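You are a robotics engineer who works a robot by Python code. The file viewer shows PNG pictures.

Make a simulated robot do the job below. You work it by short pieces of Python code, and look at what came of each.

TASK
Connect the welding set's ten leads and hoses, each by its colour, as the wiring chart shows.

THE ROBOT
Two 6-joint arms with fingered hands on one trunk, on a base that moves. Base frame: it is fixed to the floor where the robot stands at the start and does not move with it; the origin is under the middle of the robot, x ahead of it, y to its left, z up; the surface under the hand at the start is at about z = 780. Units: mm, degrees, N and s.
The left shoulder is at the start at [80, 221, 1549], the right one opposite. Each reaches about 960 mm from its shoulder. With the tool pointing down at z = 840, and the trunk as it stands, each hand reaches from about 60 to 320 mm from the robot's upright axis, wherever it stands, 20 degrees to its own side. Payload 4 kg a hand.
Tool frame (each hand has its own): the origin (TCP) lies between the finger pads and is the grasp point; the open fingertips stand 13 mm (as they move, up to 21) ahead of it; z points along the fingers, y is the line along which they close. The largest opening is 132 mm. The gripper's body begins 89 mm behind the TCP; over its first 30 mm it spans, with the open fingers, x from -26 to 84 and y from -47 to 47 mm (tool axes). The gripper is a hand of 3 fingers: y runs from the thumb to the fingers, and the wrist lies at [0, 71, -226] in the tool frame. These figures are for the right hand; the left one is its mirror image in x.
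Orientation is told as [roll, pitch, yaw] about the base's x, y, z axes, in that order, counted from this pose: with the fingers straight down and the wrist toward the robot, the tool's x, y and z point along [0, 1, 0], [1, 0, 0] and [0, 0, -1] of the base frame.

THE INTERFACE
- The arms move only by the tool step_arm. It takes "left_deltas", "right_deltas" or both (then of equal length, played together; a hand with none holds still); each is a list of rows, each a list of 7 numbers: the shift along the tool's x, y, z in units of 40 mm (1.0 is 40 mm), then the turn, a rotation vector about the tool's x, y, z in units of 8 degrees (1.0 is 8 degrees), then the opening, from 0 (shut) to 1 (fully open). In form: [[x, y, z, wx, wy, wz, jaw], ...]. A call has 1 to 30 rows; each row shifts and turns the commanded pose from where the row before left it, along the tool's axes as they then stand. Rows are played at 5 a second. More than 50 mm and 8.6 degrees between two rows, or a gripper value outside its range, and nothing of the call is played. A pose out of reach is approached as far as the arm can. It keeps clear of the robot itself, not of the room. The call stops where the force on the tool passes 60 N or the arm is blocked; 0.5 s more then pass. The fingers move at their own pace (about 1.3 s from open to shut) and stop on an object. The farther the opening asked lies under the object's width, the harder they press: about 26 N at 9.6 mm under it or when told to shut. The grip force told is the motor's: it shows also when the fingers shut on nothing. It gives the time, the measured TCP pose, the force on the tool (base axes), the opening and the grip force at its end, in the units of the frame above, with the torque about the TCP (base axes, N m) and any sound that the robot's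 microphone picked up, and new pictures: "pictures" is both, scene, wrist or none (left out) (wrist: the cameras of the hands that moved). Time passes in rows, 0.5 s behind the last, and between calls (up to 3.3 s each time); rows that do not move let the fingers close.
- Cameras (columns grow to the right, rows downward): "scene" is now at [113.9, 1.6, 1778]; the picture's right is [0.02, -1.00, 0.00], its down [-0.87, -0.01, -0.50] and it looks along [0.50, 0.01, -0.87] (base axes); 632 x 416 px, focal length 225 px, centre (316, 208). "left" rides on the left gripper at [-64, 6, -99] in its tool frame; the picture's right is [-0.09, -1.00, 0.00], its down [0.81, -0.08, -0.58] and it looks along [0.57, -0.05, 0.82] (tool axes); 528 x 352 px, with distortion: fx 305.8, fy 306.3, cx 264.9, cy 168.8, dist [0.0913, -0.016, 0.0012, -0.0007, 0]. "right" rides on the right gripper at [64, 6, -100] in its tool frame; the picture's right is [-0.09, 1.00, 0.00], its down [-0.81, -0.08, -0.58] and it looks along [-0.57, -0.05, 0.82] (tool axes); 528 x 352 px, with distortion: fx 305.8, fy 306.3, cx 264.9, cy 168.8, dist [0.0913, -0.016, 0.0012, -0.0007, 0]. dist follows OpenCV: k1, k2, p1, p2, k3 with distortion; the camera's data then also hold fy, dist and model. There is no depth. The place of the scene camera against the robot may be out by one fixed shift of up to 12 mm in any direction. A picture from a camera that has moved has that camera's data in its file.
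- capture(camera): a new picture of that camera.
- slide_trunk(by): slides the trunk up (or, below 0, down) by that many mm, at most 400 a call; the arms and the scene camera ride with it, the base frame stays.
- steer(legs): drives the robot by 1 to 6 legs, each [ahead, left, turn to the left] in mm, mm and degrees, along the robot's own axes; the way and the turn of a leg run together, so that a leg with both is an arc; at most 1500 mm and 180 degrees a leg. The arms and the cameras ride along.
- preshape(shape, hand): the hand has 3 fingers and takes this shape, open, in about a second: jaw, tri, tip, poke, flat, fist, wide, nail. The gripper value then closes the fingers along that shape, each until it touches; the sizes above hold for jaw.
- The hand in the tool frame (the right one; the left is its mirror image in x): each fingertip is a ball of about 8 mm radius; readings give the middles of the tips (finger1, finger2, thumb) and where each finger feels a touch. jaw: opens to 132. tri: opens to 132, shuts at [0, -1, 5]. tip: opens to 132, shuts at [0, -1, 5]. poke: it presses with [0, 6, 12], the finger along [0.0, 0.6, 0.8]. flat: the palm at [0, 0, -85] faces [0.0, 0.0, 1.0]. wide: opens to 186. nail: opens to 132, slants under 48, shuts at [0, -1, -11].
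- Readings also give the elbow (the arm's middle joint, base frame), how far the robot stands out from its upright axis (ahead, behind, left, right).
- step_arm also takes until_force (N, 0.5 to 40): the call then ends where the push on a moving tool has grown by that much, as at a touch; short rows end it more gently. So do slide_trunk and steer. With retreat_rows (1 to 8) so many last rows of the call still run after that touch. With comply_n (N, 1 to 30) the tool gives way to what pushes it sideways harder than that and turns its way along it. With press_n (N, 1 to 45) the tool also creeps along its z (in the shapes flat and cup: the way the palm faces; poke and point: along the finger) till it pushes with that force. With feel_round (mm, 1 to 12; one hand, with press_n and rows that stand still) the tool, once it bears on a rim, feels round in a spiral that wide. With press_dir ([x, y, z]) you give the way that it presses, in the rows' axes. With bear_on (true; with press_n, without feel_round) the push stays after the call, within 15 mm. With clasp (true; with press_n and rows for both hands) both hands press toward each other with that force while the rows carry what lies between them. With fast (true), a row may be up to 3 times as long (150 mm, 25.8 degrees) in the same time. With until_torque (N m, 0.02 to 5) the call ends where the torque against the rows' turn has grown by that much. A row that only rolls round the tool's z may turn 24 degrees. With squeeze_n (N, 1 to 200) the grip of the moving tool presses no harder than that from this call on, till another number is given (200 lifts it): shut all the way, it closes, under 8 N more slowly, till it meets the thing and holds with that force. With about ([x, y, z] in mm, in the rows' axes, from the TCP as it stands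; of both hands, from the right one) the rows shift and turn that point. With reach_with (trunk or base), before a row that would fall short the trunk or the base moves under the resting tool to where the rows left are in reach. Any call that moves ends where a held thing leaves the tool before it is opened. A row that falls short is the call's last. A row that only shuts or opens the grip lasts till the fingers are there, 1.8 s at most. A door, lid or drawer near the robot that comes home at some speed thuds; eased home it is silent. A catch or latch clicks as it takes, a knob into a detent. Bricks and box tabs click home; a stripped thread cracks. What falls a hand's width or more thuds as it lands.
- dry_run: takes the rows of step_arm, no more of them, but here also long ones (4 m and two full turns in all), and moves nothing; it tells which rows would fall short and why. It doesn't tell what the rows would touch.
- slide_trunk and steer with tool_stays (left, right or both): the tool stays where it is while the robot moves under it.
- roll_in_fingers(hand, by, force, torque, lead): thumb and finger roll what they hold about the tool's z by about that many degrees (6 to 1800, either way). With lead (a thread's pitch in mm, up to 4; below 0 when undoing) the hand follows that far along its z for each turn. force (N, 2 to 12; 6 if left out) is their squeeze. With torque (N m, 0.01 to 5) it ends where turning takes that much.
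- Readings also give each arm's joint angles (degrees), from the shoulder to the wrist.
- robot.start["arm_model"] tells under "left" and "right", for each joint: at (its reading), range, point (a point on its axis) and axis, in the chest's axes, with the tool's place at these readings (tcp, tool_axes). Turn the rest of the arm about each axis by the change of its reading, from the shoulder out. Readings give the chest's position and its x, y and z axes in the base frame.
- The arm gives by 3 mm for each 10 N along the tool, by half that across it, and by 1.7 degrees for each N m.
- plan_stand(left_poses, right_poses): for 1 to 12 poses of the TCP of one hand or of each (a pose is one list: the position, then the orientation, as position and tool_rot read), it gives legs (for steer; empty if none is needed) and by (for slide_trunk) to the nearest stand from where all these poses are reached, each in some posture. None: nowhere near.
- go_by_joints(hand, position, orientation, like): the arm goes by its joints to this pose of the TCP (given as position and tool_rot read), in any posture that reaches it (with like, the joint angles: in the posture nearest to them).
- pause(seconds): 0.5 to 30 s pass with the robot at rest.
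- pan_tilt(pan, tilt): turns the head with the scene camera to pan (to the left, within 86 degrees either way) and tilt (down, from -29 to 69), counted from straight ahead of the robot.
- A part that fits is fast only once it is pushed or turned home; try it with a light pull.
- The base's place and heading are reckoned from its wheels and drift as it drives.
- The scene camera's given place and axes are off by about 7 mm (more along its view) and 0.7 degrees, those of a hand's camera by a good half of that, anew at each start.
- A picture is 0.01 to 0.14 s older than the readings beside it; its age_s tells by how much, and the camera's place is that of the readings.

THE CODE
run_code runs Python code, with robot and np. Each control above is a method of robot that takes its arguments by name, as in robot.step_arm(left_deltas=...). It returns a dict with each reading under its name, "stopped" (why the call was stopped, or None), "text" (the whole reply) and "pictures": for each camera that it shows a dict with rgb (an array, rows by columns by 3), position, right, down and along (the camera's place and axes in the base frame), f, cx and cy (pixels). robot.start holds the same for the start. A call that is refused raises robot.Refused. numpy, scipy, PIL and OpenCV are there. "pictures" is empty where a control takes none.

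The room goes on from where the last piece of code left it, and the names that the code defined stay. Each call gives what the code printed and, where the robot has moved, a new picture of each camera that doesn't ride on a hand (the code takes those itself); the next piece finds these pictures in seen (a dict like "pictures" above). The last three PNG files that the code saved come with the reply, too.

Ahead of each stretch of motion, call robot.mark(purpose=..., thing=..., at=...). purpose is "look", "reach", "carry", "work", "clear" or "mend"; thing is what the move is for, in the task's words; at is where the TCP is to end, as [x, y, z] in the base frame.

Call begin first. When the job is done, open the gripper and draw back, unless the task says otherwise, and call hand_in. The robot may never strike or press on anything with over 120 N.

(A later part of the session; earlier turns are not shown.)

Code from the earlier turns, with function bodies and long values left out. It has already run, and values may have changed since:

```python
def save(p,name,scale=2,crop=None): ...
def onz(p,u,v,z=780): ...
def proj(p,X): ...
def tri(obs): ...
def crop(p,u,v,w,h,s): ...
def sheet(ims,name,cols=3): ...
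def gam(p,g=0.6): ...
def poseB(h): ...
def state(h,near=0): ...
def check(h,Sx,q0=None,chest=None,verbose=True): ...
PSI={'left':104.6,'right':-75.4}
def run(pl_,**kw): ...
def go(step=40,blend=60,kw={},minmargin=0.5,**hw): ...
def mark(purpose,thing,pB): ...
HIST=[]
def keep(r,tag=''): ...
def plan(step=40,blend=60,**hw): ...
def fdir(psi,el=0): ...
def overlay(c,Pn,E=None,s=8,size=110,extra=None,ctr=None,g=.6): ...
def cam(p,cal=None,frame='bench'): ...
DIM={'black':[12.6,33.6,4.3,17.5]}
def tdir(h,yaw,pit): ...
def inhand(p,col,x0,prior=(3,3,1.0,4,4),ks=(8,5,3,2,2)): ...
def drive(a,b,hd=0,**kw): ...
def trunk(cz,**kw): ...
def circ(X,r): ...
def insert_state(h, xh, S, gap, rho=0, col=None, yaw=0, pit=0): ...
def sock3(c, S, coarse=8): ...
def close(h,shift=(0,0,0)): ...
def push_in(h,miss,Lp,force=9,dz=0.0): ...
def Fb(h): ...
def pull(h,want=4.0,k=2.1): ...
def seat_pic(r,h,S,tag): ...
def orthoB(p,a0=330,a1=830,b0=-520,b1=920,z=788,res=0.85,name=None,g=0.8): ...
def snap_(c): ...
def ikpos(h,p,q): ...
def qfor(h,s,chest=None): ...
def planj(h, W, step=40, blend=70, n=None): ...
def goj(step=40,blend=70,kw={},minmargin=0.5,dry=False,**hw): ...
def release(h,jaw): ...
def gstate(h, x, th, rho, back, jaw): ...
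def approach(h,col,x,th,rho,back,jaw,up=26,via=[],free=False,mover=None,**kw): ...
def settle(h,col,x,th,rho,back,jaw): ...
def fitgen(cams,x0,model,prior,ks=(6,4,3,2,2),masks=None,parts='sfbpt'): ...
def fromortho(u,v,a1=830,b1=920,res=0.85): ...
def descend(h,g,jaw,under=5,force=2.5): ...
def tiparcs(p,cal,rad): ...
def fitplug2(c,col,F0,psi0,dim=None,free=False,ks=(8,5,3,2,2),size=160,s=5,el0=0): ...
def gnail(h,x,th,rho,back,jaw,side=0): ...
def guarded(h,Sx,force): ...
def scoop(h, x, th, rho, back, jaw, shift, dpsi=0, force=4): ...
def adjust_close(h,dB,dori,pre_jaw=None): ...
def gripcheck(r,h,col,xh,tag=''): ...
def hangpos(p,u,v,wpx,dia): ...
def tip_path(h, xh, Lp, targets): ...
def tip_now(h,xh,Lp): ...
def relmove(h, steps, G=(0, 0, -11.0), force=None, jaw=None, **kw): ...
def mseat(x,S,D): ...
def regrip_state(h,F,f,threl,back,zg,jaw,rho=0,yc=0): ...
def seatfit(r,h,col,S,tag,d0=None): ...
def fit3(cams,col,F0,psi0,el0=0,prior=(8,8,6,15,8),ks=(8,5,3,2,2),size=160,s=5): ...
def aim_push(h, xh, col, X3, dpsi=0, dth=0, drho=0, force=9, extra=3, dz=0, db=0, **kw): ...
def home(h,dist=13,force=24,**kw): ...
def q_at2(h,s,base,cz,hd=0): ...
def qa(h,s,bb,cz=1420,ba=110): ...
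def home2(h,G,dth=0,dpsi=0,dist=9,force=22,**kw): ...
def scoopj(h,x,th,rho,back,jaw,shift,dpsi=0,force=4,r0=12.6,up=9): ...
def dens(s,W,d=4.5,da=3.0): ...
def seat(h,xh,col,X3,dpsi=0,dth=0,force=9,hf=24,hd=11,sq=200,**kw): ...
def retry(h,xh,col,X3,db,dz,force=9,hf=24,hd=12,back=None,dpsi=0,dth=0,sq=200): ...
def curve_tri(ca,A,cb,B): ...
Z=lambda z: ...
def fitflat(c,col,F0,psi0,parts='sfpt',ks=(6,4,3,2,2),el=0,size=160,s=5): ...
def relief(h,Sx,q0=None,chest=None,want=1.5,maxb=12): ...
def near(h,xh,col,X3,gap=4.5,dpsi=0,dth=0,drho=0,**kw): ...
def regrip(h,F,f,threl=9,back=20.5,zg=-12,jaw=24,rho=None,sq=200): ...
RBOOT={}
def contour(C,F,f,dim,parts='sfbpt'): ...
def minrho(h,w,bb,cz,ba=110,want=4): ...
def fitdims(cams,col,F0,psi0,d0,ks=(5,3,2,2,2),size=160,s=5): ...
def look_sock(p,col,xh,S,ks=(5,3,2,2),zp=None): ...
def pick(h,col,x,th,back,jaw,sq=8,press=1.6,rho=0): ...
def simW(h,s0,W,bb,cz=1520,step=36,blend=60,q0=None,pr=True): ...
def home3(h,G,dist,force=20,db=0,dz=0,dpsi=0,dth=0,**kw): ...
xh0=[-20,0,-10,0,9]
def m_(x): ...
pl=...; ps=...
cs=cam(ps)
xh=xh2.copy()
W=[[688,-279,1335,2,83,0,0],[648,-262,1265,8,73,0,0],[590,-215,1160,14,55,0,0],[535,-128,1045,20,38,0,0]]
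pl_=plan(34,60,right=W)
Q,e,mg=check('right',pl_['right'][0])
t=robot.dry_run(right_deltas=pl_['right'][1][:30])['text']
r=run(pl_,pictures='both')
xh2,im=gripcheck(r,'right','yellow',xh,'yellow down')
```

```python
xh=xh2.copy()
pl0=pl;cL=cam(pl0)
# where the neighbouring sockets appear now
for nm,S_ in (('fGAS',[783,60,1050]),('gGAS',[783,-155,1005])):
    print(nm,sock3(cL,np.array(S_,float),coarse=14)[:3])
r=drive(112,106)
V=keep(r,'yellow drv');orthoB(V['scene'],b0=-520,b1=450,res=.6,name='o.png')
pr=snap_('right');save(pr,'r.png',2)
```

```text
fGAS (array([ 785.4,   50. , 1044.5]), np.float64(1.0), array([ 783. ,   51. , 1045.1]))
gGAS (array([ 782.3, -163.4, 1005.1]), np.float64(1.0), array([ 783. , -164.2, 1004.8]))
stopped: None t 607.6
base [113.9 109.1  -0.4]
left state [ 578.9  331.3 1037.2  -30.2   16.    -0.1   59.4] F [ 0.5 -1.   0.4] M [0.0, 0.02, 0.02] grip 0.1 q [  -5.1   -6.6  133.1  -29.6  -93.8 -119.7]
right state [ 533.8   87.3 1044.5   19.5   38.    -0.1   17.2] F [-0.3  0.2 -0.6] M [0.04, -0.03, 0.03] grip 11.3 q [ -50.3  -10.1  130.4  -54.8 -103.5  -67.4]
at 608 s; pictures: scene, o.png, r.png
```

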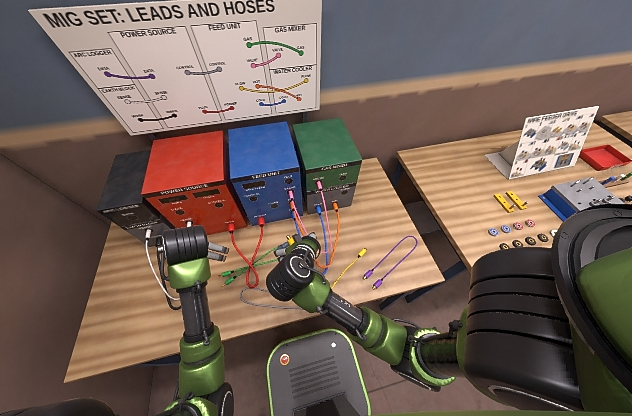

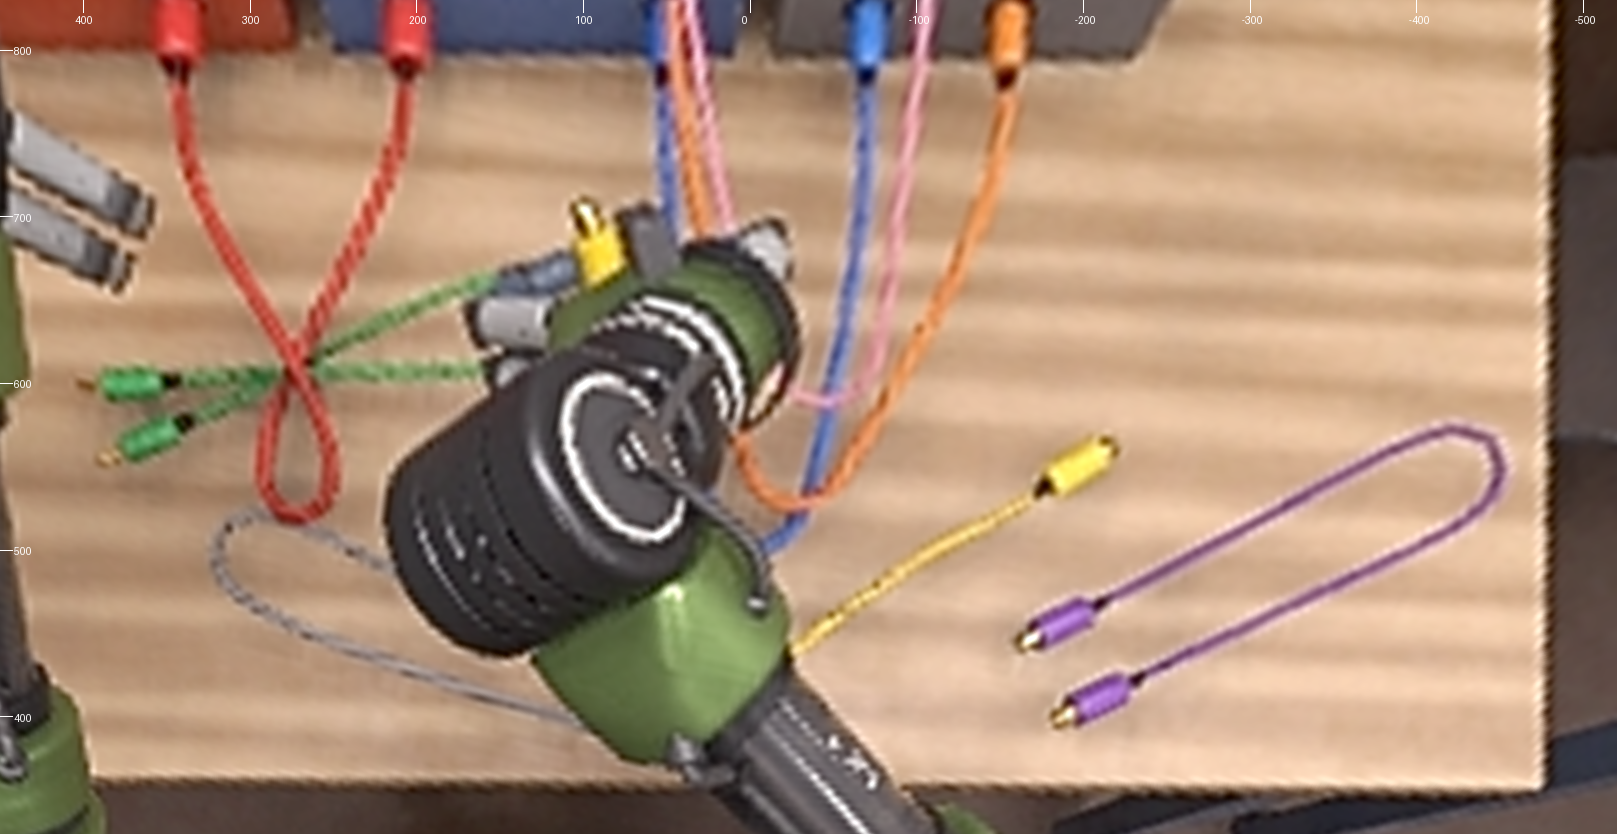

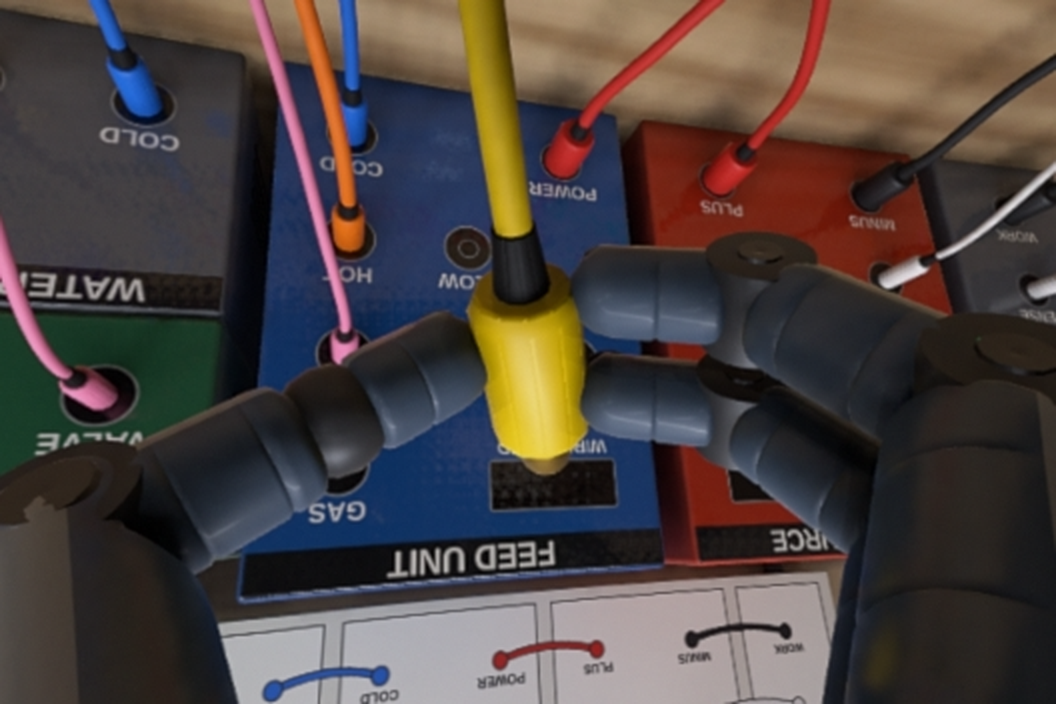

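```python
cR=cam(pr);X3,gd,X,rr,_=sock3(cR,np.array([785,125,905.]),coarse=12);print(X3,gd,X,rr)
S=np.array([785.5,X[1],904.5])
gi=insert_state('right',xh,S,12.3+14,4,pit=0.5);print(gi,qa('right',insert_state('right',xh,S,0,4),109.1,1458,113.9))
W=[[625,135,1015,8,24,0,0],[700,135,925,1,13,3,0],gi]
r=go(step=30,blend=50,right=W,kw=dict(pictures='both'))
V=keep(r,'yellow pre');xh,X3,tip,f=look_sock(V['right'],'yellow',xh,S,ks=(8,5,3,2,2));save(V['right'],'r.png',2);print(r.get('right_touch'))
orthoB(V['scene'],b0=-520,b1=450,res=.6,name='o.png')
```

```text
[788.9 122.5 906.1] 1.0 [785.  121.8 907.9] 15.435114488215866
[742.7 122.  891.6  -0.9   8.9   4.    0. ] ([-28, 43, 37, -35, -93, -56], 22)
right rows 12 ik err 0.0 min margin 2.5 at 4 [ -41.8   13.1  101.7  -49.5 -112.5  -68.7] end [-29.4  36.7  49.  -34.9 -97.7 -57.5] clear [ 31.   32.6 101.8  27.3  26.7 313.3 187.3]
stopped: None t 610.6
right state [744.1 121.9 889.9  -0.7   9.    3.9  16.1] F [-0.3  0.  -0.2] M [0.07, -0.01, 0.03] grip 11.1 q [-29.8  35.3  51.8 -35.2 -98.7 -58.1]
inhand [-19.8   0.8  -8.    0.6   7.4] | socket [785.5 123.3 907.7] by size [789.5 123.2 905.3] good 0.92 | tip [773.4 122.  902.3] dir [-0.2  1.6] | miss [12.1  1.2  5.4] [16.   1.2  3.1]
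[[11.0, 9.9, -10.4], [-12.0, 10.5, -10.3], [0.7, -10.0, -11.2]]
at 611 s; pictures: scene, z.png, r.png, o.png
```

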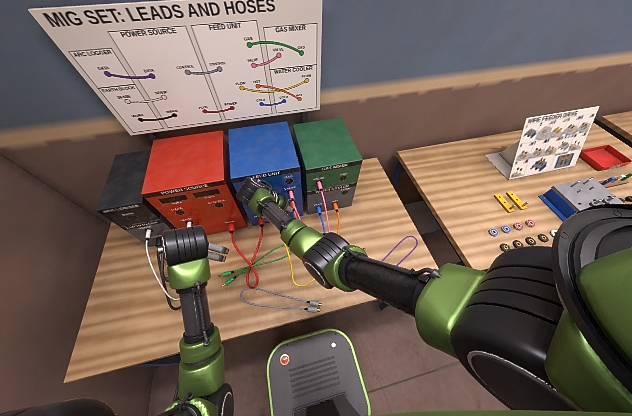

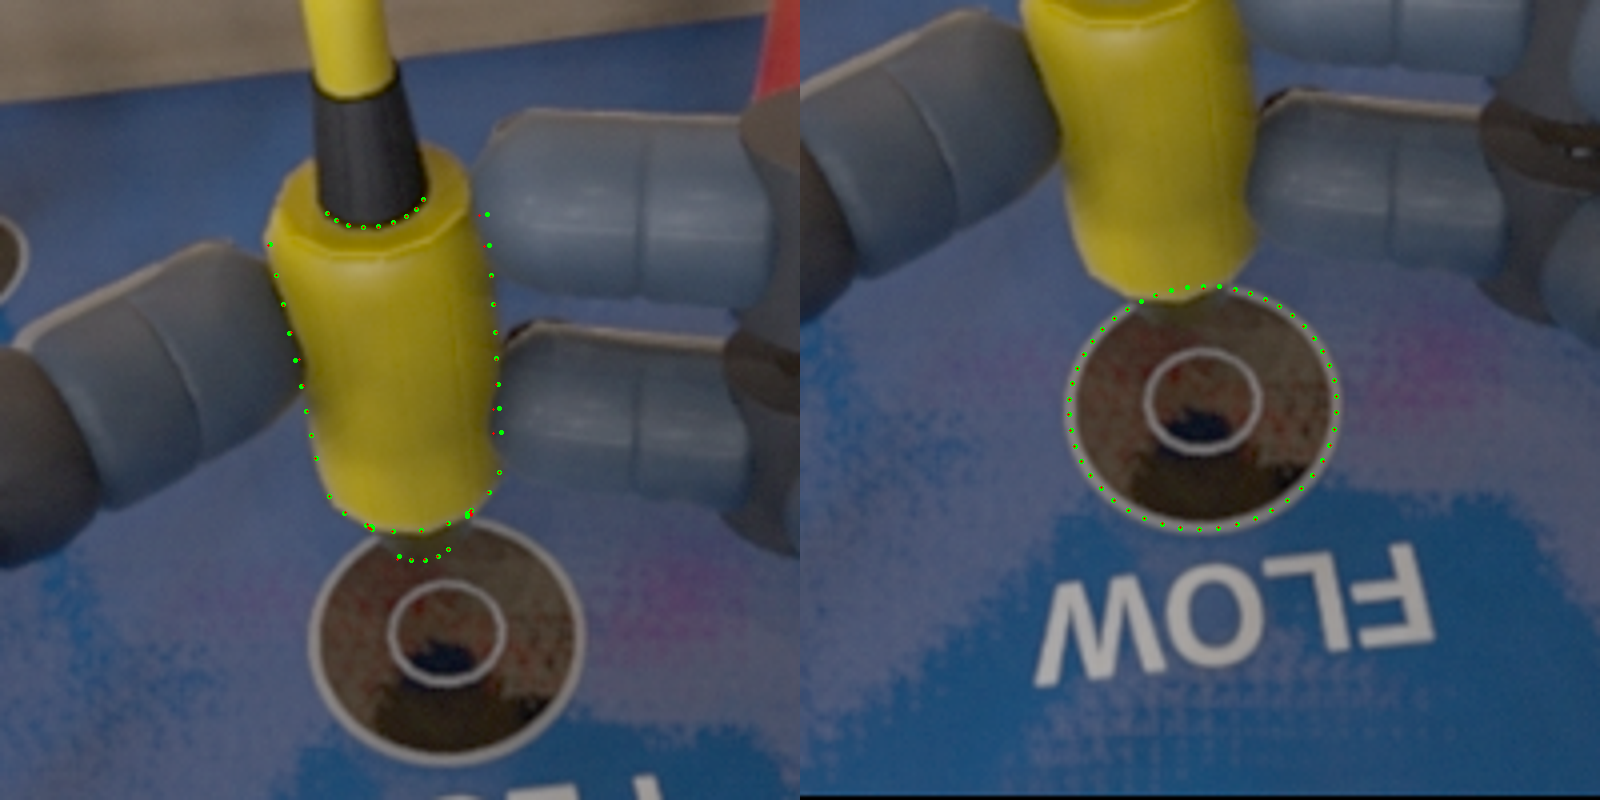

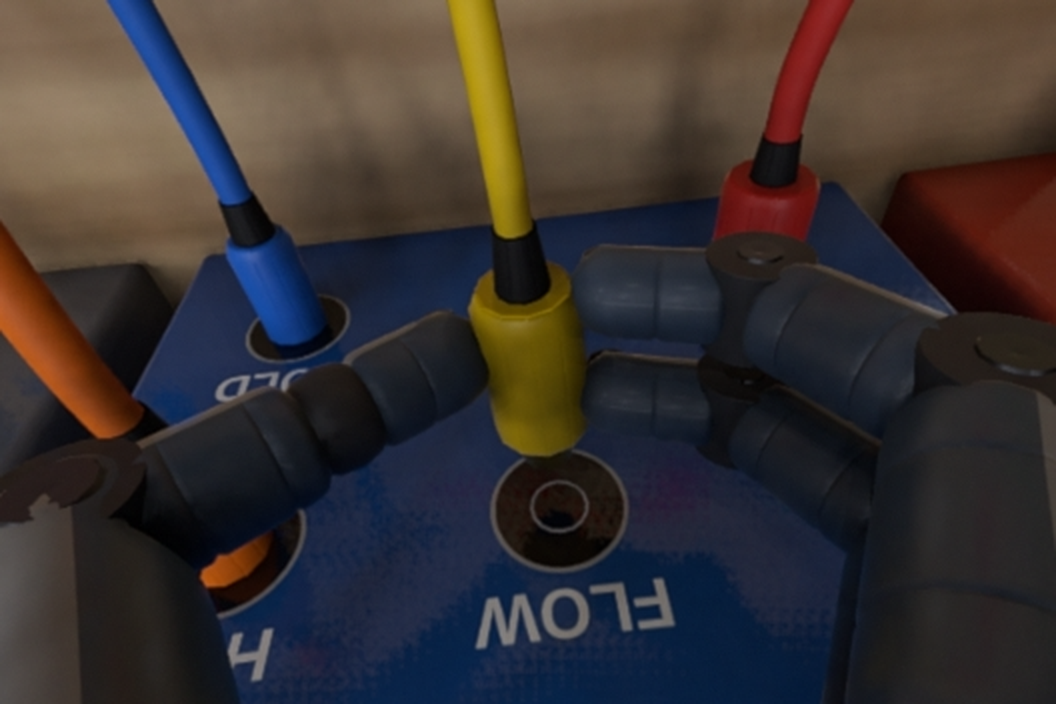

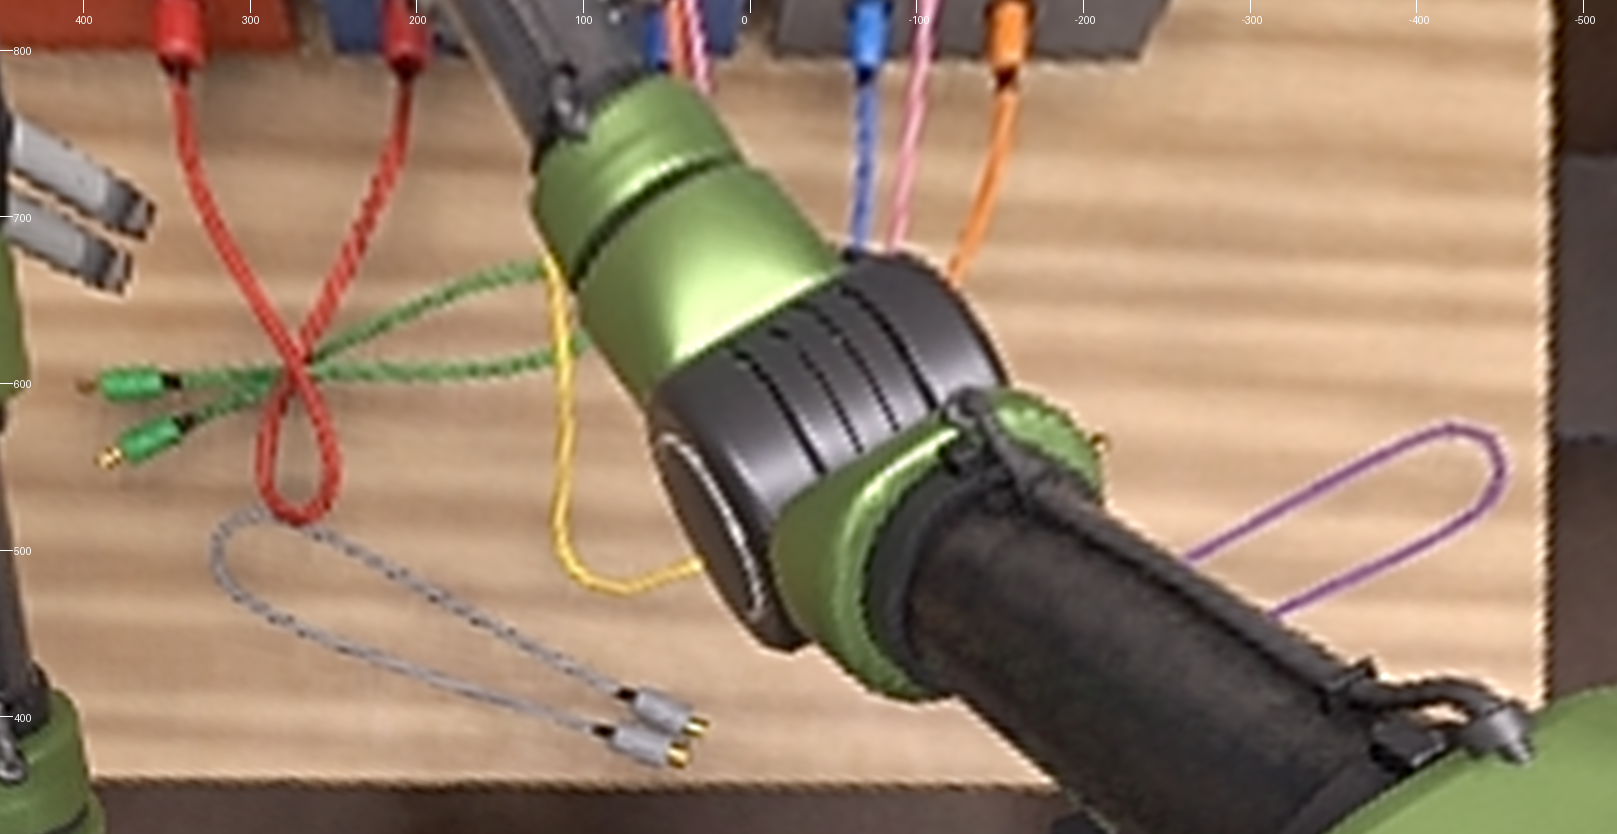

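```python
X3=np.array([789.5,123.2,905.6])
mark('work','yellow lead',insert_state('right',xh,X3,0,4))
xh,X3b,tip,f=near('right',xh,'yellow',X3,4.0,dth=-0.6)
u,v=proj(cam(HIST[-1]),X3b)[0];print(u,v);crop(gam(HIST[-1],.6),u,v,60,60,14).save('s.png')
```

```text
stopped: None t 611.6
right state [753.6 124.5 895.5  -0.8   8.5   4.   16.1] F [ 0.4 -0.8 -0.2] M [0.03, -0.0, 0.01] grip 11.2 q [-29.3  38.   47.9 -34.9 -97.8 -58. ]
   touch [[11.1, 10.3, -10.3], [-11.4, 9.9, -9.8], [-0.4, -10.2, -10.7]] tips [[12.2, 15.7, -11.2], [-12.0, 16.1, -10.7], [-0.1, -15.1, -12.8]] front 779.9
inhand [-20.9   0.5  -7.2   0.1   5.9] | socket [789.5 123.4 904.9] by size [788.2 123.4 905.8] good 0.73 | tip [784.7 123.  906.3] dir [-0.8  2.5] | miss [ 4.8  0.4 -1.4] [ 3.5  0.4 -0.5]
273.33230986546636 231.31102286991504
at 612 s; pictures: scene, z.png, s.png
```

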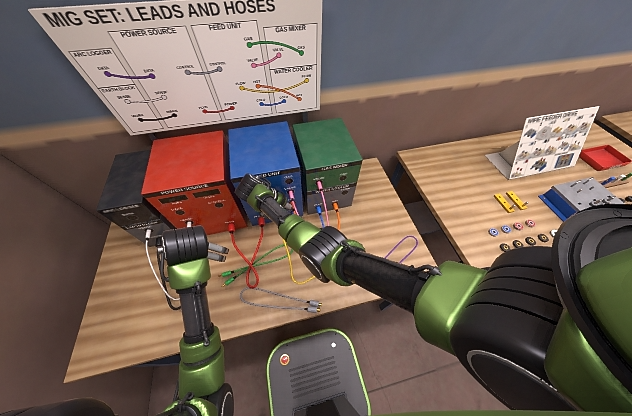

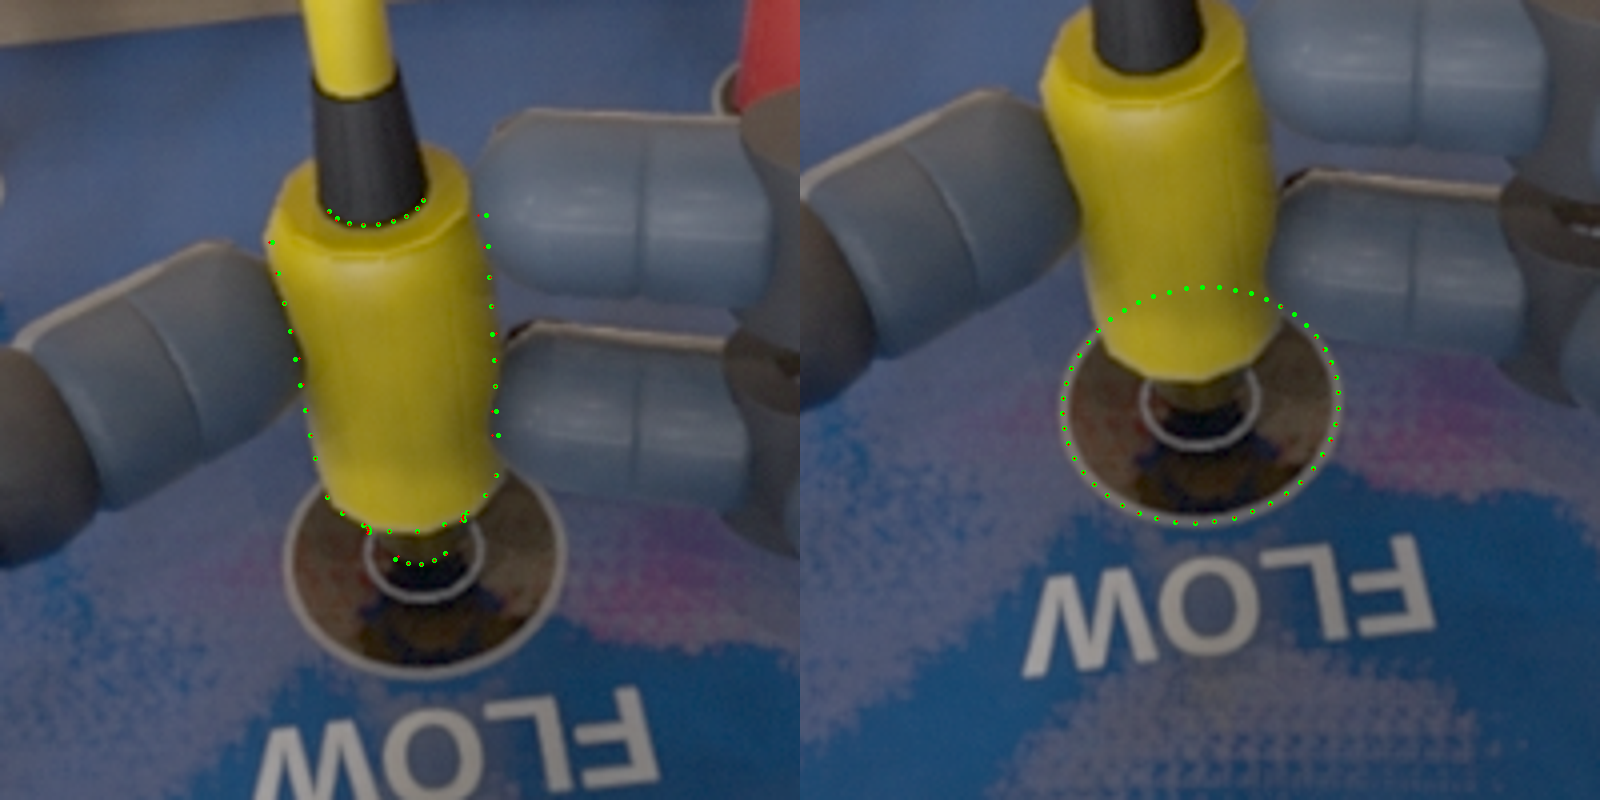

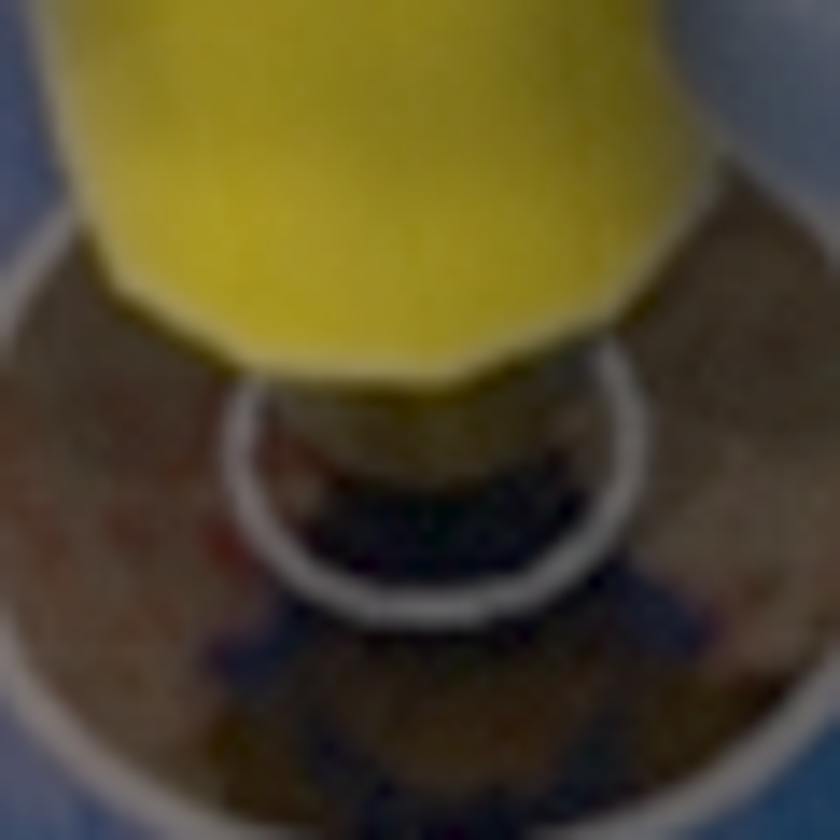

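```python
xh=np.array([-20.3,0.7,-7.7,0.4,6.8]);G=np.array(xh[:3])+tdir('right',xh[3],xh[4])*12.3
s0=state('right')
r=relmove('right',[[1.0,0.2,-0.6,0.3,-0.6,0],[1.0,0,-0.2,0.2,-0.5,0]]+[[1.3,0,0,0,0,0]]*3+[[1.8,0,0,0,0,0]]*7,G,8,squeeze_n=16)
print(state('right')[:3]-s0[:3])
V=keep(r,'yellow push');xh2,X3b,tip,f=look_sock(V['right'],'yellow',xh,X3b)
```

```text
stopped: stopped in row 12 (right hand): the force on the tool changed by as much as was asked; the commanded pose now lies on the row's line, as far along as the tool got t 614.5
   stopped in row 12 (right hand): the force on the tool changed by as much as was asked; the commanded pose now lies on the row's line, as far along as the tool got
right state [763.8 124.  896.   -0.3   7.3   4.2  15.4] F [-3.2 -0.2 -0.5] M [0.0, -0.05, 0.04] grip 15.9 q [-28.5  41.7  41.4 -34.4 -95.4 -58. ]
   touch [[12.2, 9.4, -9.5], [-11.5, 10.1, -10.0], [0.0, -9.4, -11.7]] tips [[11.4, 15.1, -10.9], [-11.8, 15.6, -11.2], [-0.2, -14.9, -14.2]] front 795.0
[10.2 -0.4  0.5]
inhand [-24.2   0.4  -5.6   0.6  -1.6] | socket [788.2 124.  905.1] by size [787.3 124.  905.8] good 0.6 | tip [799.2 123.7 905.5] dir [-0.4  8.8] | miss [-11.    0.3  -0.4] [-11.9   0.3   0.3]
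at 614 s; pictures: scene, z.png
```

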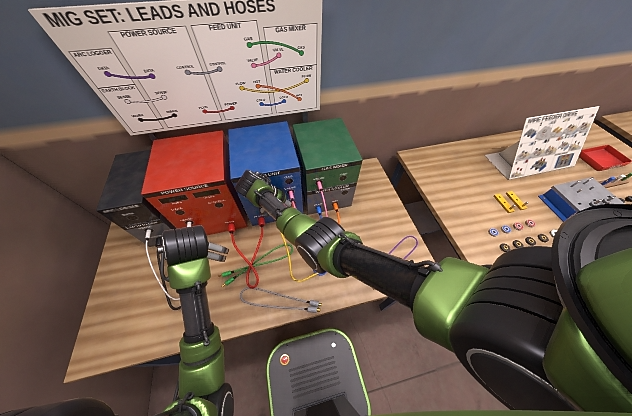

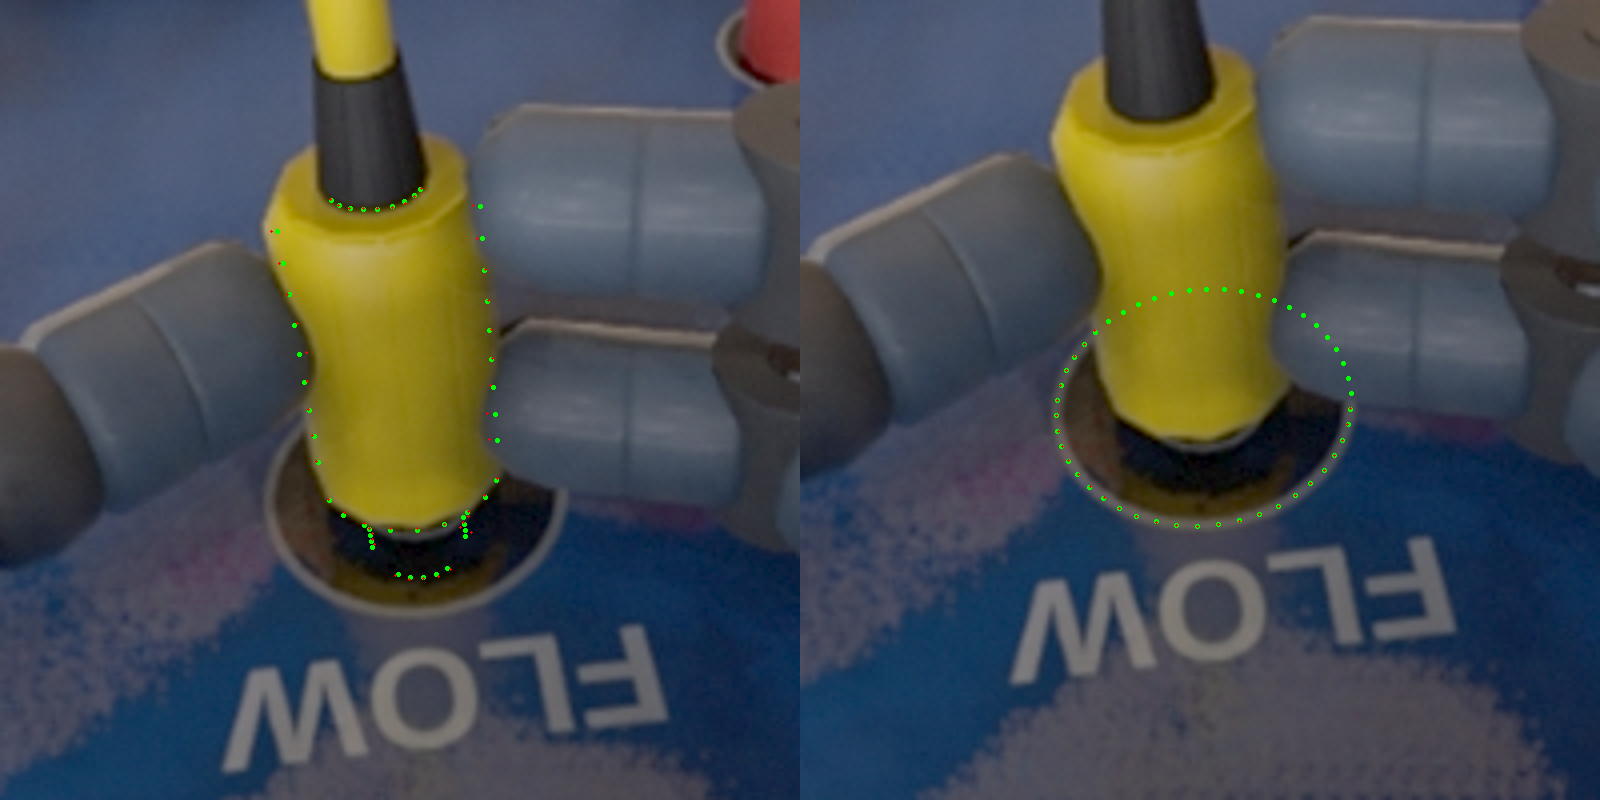

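```python
c=cam(V['right']);D=DIM['yellow']
for d0,t0 in ((6,0),(6,4),(8,6)):
    xs,sd,obs=fitgen([c],[d0,0,t0,0,0],lambda x:mseat(x,X3b,D),(3,4,6,.3,.3),(5,3,2,2),parts='sfb');print(xs,sd)
    F,f,_=mseat(xs,X3b,D);p_,Rt=poseB('right');print('  in tool',Rt.T@(F-p_))
overlay(c,contour(c['position'],*mseat(xs,X3b,D),'sfb')[0],obs[0][0],s=6,size=140).save('z.png')
pl=snap_('left');save(pl,'l.png',2)
```

```text
[ 8.1 -0.4  3.8 -0.3 -0. ] [0.5 0.3 0.7 0.1 0.3]
  in tool [-20.4   0.5  -7. ]
[ 8.2 -0.3  3.8 -0.3 -0. ] [0.5 0.3 0.7 0.1 0.3]
  in tool [-20.4   0.5  -7. ]
[ 8.3 -0.4  4.  -0.3 -0.1] [0.5 0.3 0.7 0.1 0.3]
  in tool [-20.5   0.5  -6.9]
at 614 s; pictures: z.png, l.png
```

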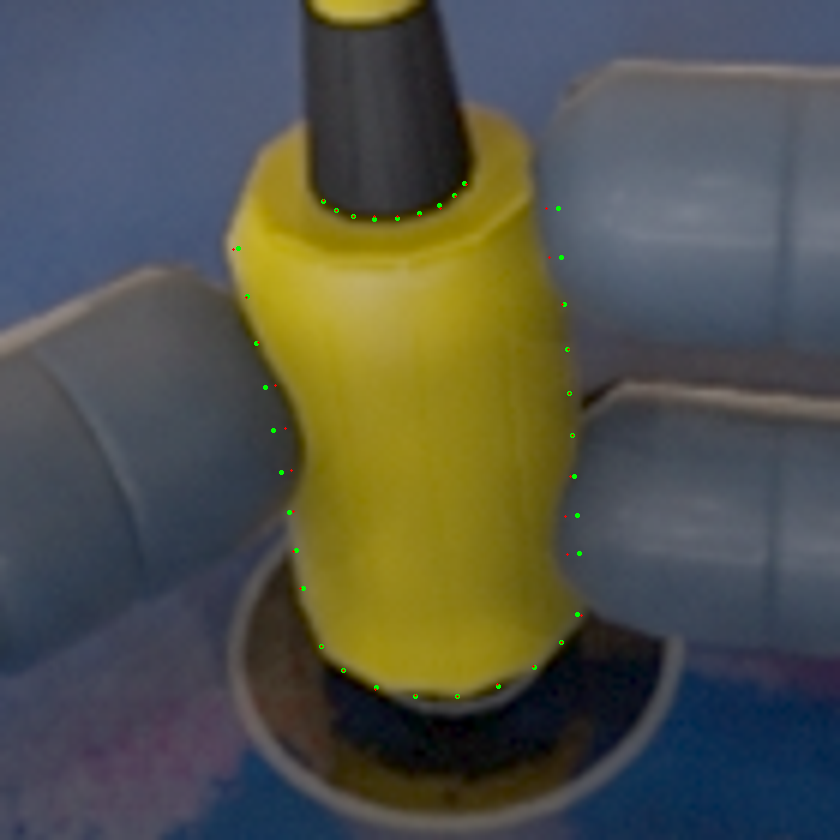

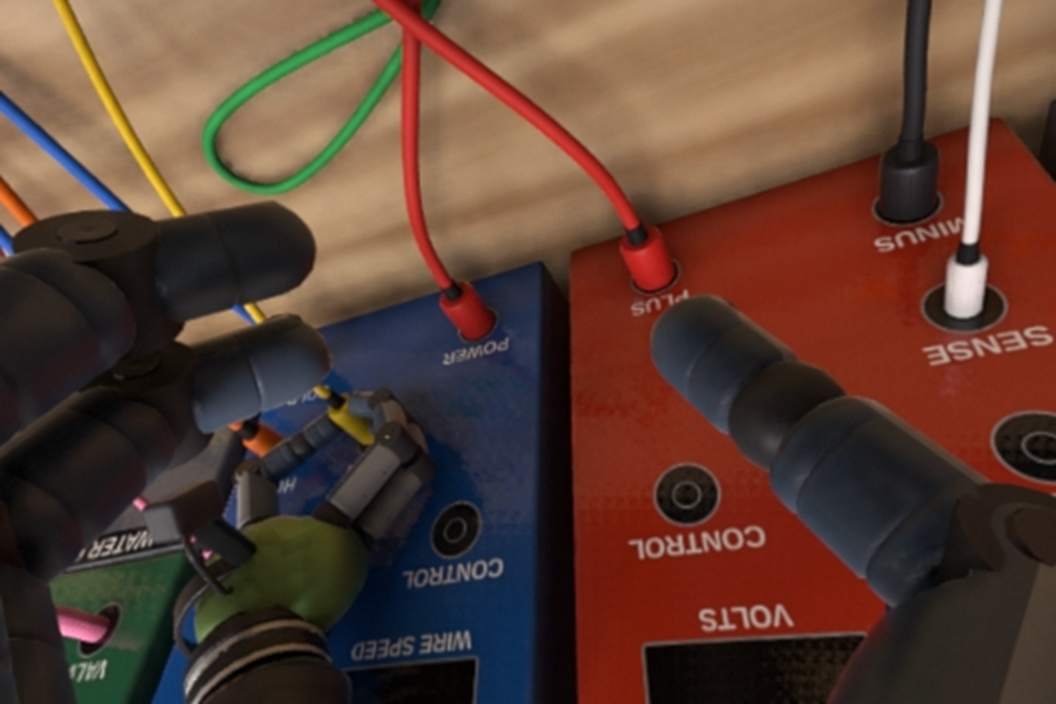

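```python
r,ok=home3('right',(0,0,-11),13,22,dz=1.4,dth=0.6,squeeze_n=200)
if ok: r=pull('right',4.2,2.2)
V=keep(r,'yellow home');save(V['right'],'r.png',2)
```

```text
stopped: None t 616.9
   heard: snap
right state [771.5 123.7 894.5  -0.2   7.4   3.8  14.7] F [-18.   -0.3   1.7] M [-0.02, -0.17, -0.01] grip 26.4 q [-28.2  44.4  36.1 -34.6 -93.3 -56.9]
   touch [[12.8, 10.7, -11.3], [-11.7, 9.2, -8.9], [0.1, -9.0, -11.9]] tips [[11.7, 14.3, -11.4], [-11.8, 15.6, -11.2], [-0.3, -14.0, -14.2]] front 801.9
   snapped True
stopped: None t 618.3
right state [770.5 124.9 896.4  -0.3   7.7   4.1  15. ] F [ 3.2  1.2 -3.4] M [0.03, 0.04, 0.03] grip 26.2 q [-28.4  42.3  40.5 -34.6 -94.9 -57.8]
   touch [[9.9, 10.3, -10.4], [-12.9, 9.7, -9.2], [-0.7, -9.4, -11.8]]
   pull 3.2 N; moved -1.0
at 618 s; pictures: scene, r.png
```

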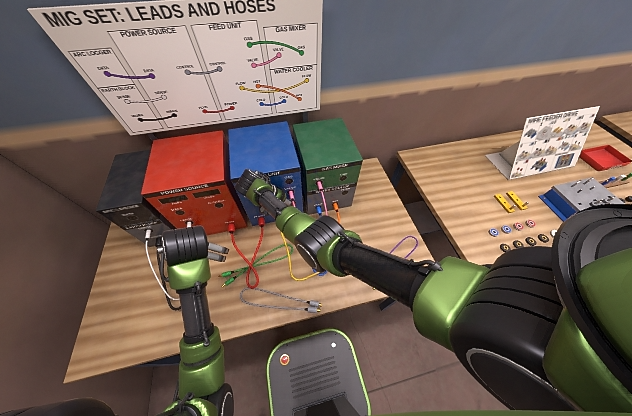

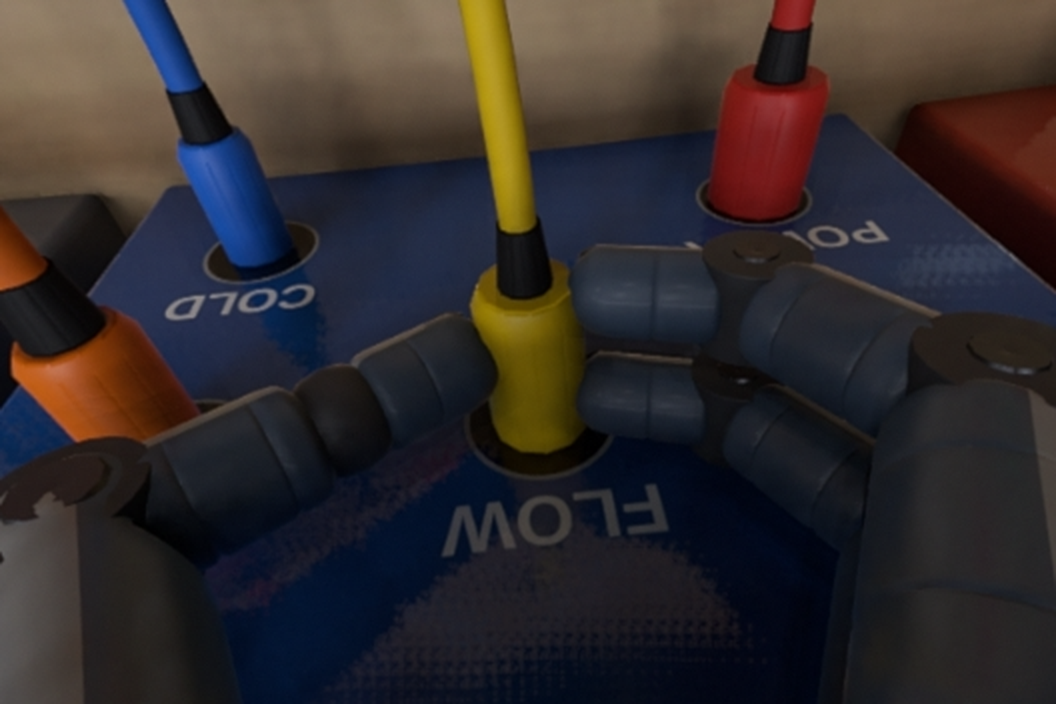

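```python
xg=np.array([560,-203,789.3,-62])
print([qa('right',gnail('right',np.r_[xg[:3],p_],9,0,20,29),109.1,1458,113.9) for p_ in (-50,-62,-75,-85)])
s=state('right',PSI['right'])
g1=gnail('right',xg,9,0,20,36);g1[2]+=75;g1[:3]-=14*fdir(xg[3])
W=[[s[0]-8,s[1]+4,s[2]+27,s[3],9,4,30],[690,135,955,-2,14,3,32],[590,20,985,-22,20,0,34],[545,-140,920,-52,14,0,36],g1]
pl_=plan(38,40,right=W);Q,e,mg=check('right',pl_['right'][0]);print(Q[:,1].min(),Q[:,2].max())
for s_,q in zip(pl_['right'][0],Q): print(s_[:6],q)
t=robot.dry_run(right_deltas=pl_['right'][1][:30])['text'];print(t[:200])
```

```text
[([1, 2, 80, -32, -108, -40], 7), ([1, 5, 77, -27, -113, -30], 2), ([3, 8, 73, -20, -117, -18], -2), ([4, 10, 70, -15, -119, -8], -4)]
relief right (10, 0) -13.7
right rows 16 ik err 0.0 min margin -12.2 at 11 [ -12.7   -2.2  111.2  -35.1 -127.2  -42.5] end [  -0.6    2.3   92.6  -29.7 -125.2  -35.2] clear [  4.    5.2  75.2   2.    3.1 293.7 165.7]
-2.2203423917278395 113.01442227847224
[768.  126.1 904.9  -0.3   8.1   6. ] [-28.   41.3  43.8 -33.1 -95.5 -58.8]
[752.4 129.4 925.4  -0.6   9.6   7.7] [ -28.7   35.7   57.2  -32.7 -100.9  -61. ]
[720.7 132.2 941.6  -1.3  11.9   9. ] [ -30.5   28.8   71.2  -33.  -106.3  -61.1]
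[688.5 124.9 954.5  -3.5  14.    9.9] [ -31.9   22.7   82.8  -33.8 -111.   -59.7]
[662.1 102.9 963.4  -7.6  15.7  10.5] [ -31.8   17.4   92.   -34.8 -115.1  -57.5]
[639.   76.4 970.3 -12.2  17.1  10.7] [ -31.1   12.8   99.4  -35.9 -118.5  -55.2]
[616.   49.9 977.2 -16.8  18.4  10.6] [ -30.5    8.5  106.   -37.4 -121.8  -53. ]
[595.4  21.  979.7 -21.9  19.3  10.2] [ -29.2    4.8  110.8  -38.5 -124.4  -50.6]
[581.4 -10.9 972.3 -27.8  18.8   9.8] [ -26.1    1.9  112.9  -38.2 -125.9  -48. ]
[572.3 -43.  959.4 -33.8  17.6   9.2] [ -22.     0.1  113.   -37.  -126.5  -45.8]
[563.3 -75.  946.4 -39.8  16.4   8.3] [ -17.5   -1.3  112.4  -35.9 -126.9  -43.9]
[ 554.3 -107.1  933.3  -45.8   15.2    7.1] [ -12.7   -2.2  111.2  -35.1 -127.2  -42.5]
[ 547.3 -136.4  914.4  -51.8   13.6    5.6] [  -7.8   -2.2  108.1  -33.7 -126.9  -40.7]
[ 544.9 -157.8  886.1  -57.2   11.4    3.8] [  -3.6   -0.9  102.   -31.3 -125.7  -38. ]
[ 544.8 -170.2  862.3  -60.8    9.6    2. ] [  -1.1    0.9   95.8  -29.6 -124.7  -35.8]
[ 544.8 -174.4  854.4  -62.     9.     0. ] [  -0.6    2.3   92.6  -29.7 -125.2  -35.2]
right hand would fall short: row 6, 7, 8, 9, 10, 11, 13 (row 6: joint 5 at its end (1 is at the shoulder); short by 36.0 mm and 5.0 degrees; the last pose is in reach with the trunk moved by 100.0 mm;
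at 618 s; pictures: scene
```

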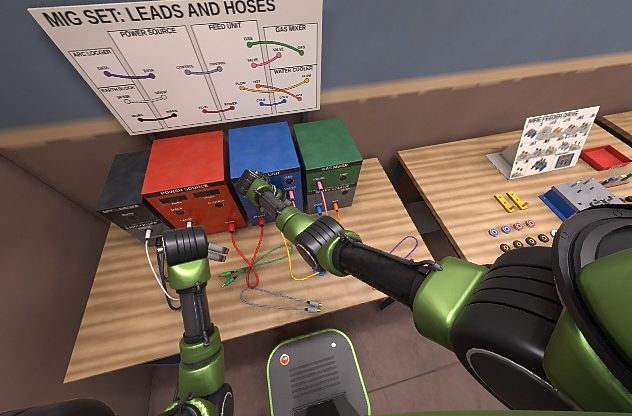

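```python
for cz in (1520,1545): print([qa('right',gnail('right',np.r_[xg[:3],p_],9,0,20,29),109.1,cz,113.9) for p_ in (-50,-62,-75,-85)],qa('right',insert_state('right',xh0,[789,-192,905],0,0),109.1,cz,113.9))
W=[[s[0]-8,s[1]+4,s[2]+27,s[3],9,4,30],[690,130,945,2,12,6,32],[625,60,950,6,16,8,34]]
pl_=plan(36,40,right=W);Q,e,mg=check('right',pl_['right'][0])
assert mg>1
mark('clear','yellow lead',np.array(W[-1][:3],float))
r=release('right',27)
r=go(step=36,blend=40,right=W,kw=dict(pictures='none'))
mark('reach','yellow lead',gnail('right',xg,9,0,20,29))
r=trunk(1535)
ps=snap_('scene');orthoB(ps,b0=-520,b1=450,res=.6,name='o.png');save(ps,'s.png',2)
```

```text
[([1, 6, 65, -31, -98, -34], 17), ([1, 9, 61, -25, -102, -24], 13), ([3, 12, 56, -19, -105, -13], 10), ([4, 15, 53, -13, -106, -5], 9)] ([1, 28, 52, -42, -75, -79], 37)
[([1, 8, 57, -31, -93, -31], 22), ([1, 12, 52, -25, -97, -22], 18), ([3, 15, 47, -18, -99, -11], 16), ([4, 18, 43, -13, -100, -4], 15)] ([1, 30, 44, -43, -71, -75], 29)
right rows 8 ik err 0.0 min margin 5.9 at 4 [ -32.    18.6   87.4  -37.  -109.1  -67.6] end [ -29.6    7.3  103.   -36.9 -107.5  -72.3] clear [  3.6   4.8  74.8   1.7   1.7 291.7 164.1]
stopped: None t 619.9
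right state [768.8 123.  897.1  -0.3   7.7   4.1  27.1] F [ 0.3  0.4 -0.2] M [0.02, -0.03, 0.0] grip 0.1 q [-28.4  42.3  40.4 -34.7 -94.9 -57.8]
   touch None
right rows 8 ik err 0.0 min margin 6.2 at 4 [ -31.8   18.7   87.1  -36.9 -108.8  -67.7] end [ -29.3    7.4  102.6  -36.9 -107.2  -72.4] clear [  4.9   6.1  76.1   3.    3.2 293.7 165.8]
stopped: None t 622.0
right state [623.4  61.4 951.2   5.8  16.    8.2  32.4] F [-0.  -0.6  0. ] M [-0.0, -0.03, 0.01] grip 0.1 q [ -29.9    7.   103.6  -37.1 -108.1  -71.9]
stopped: None t 623.4
chest [140.7, 76.9, 1534.2]
at 623 s; pictures: scene, o.png, s.png
```

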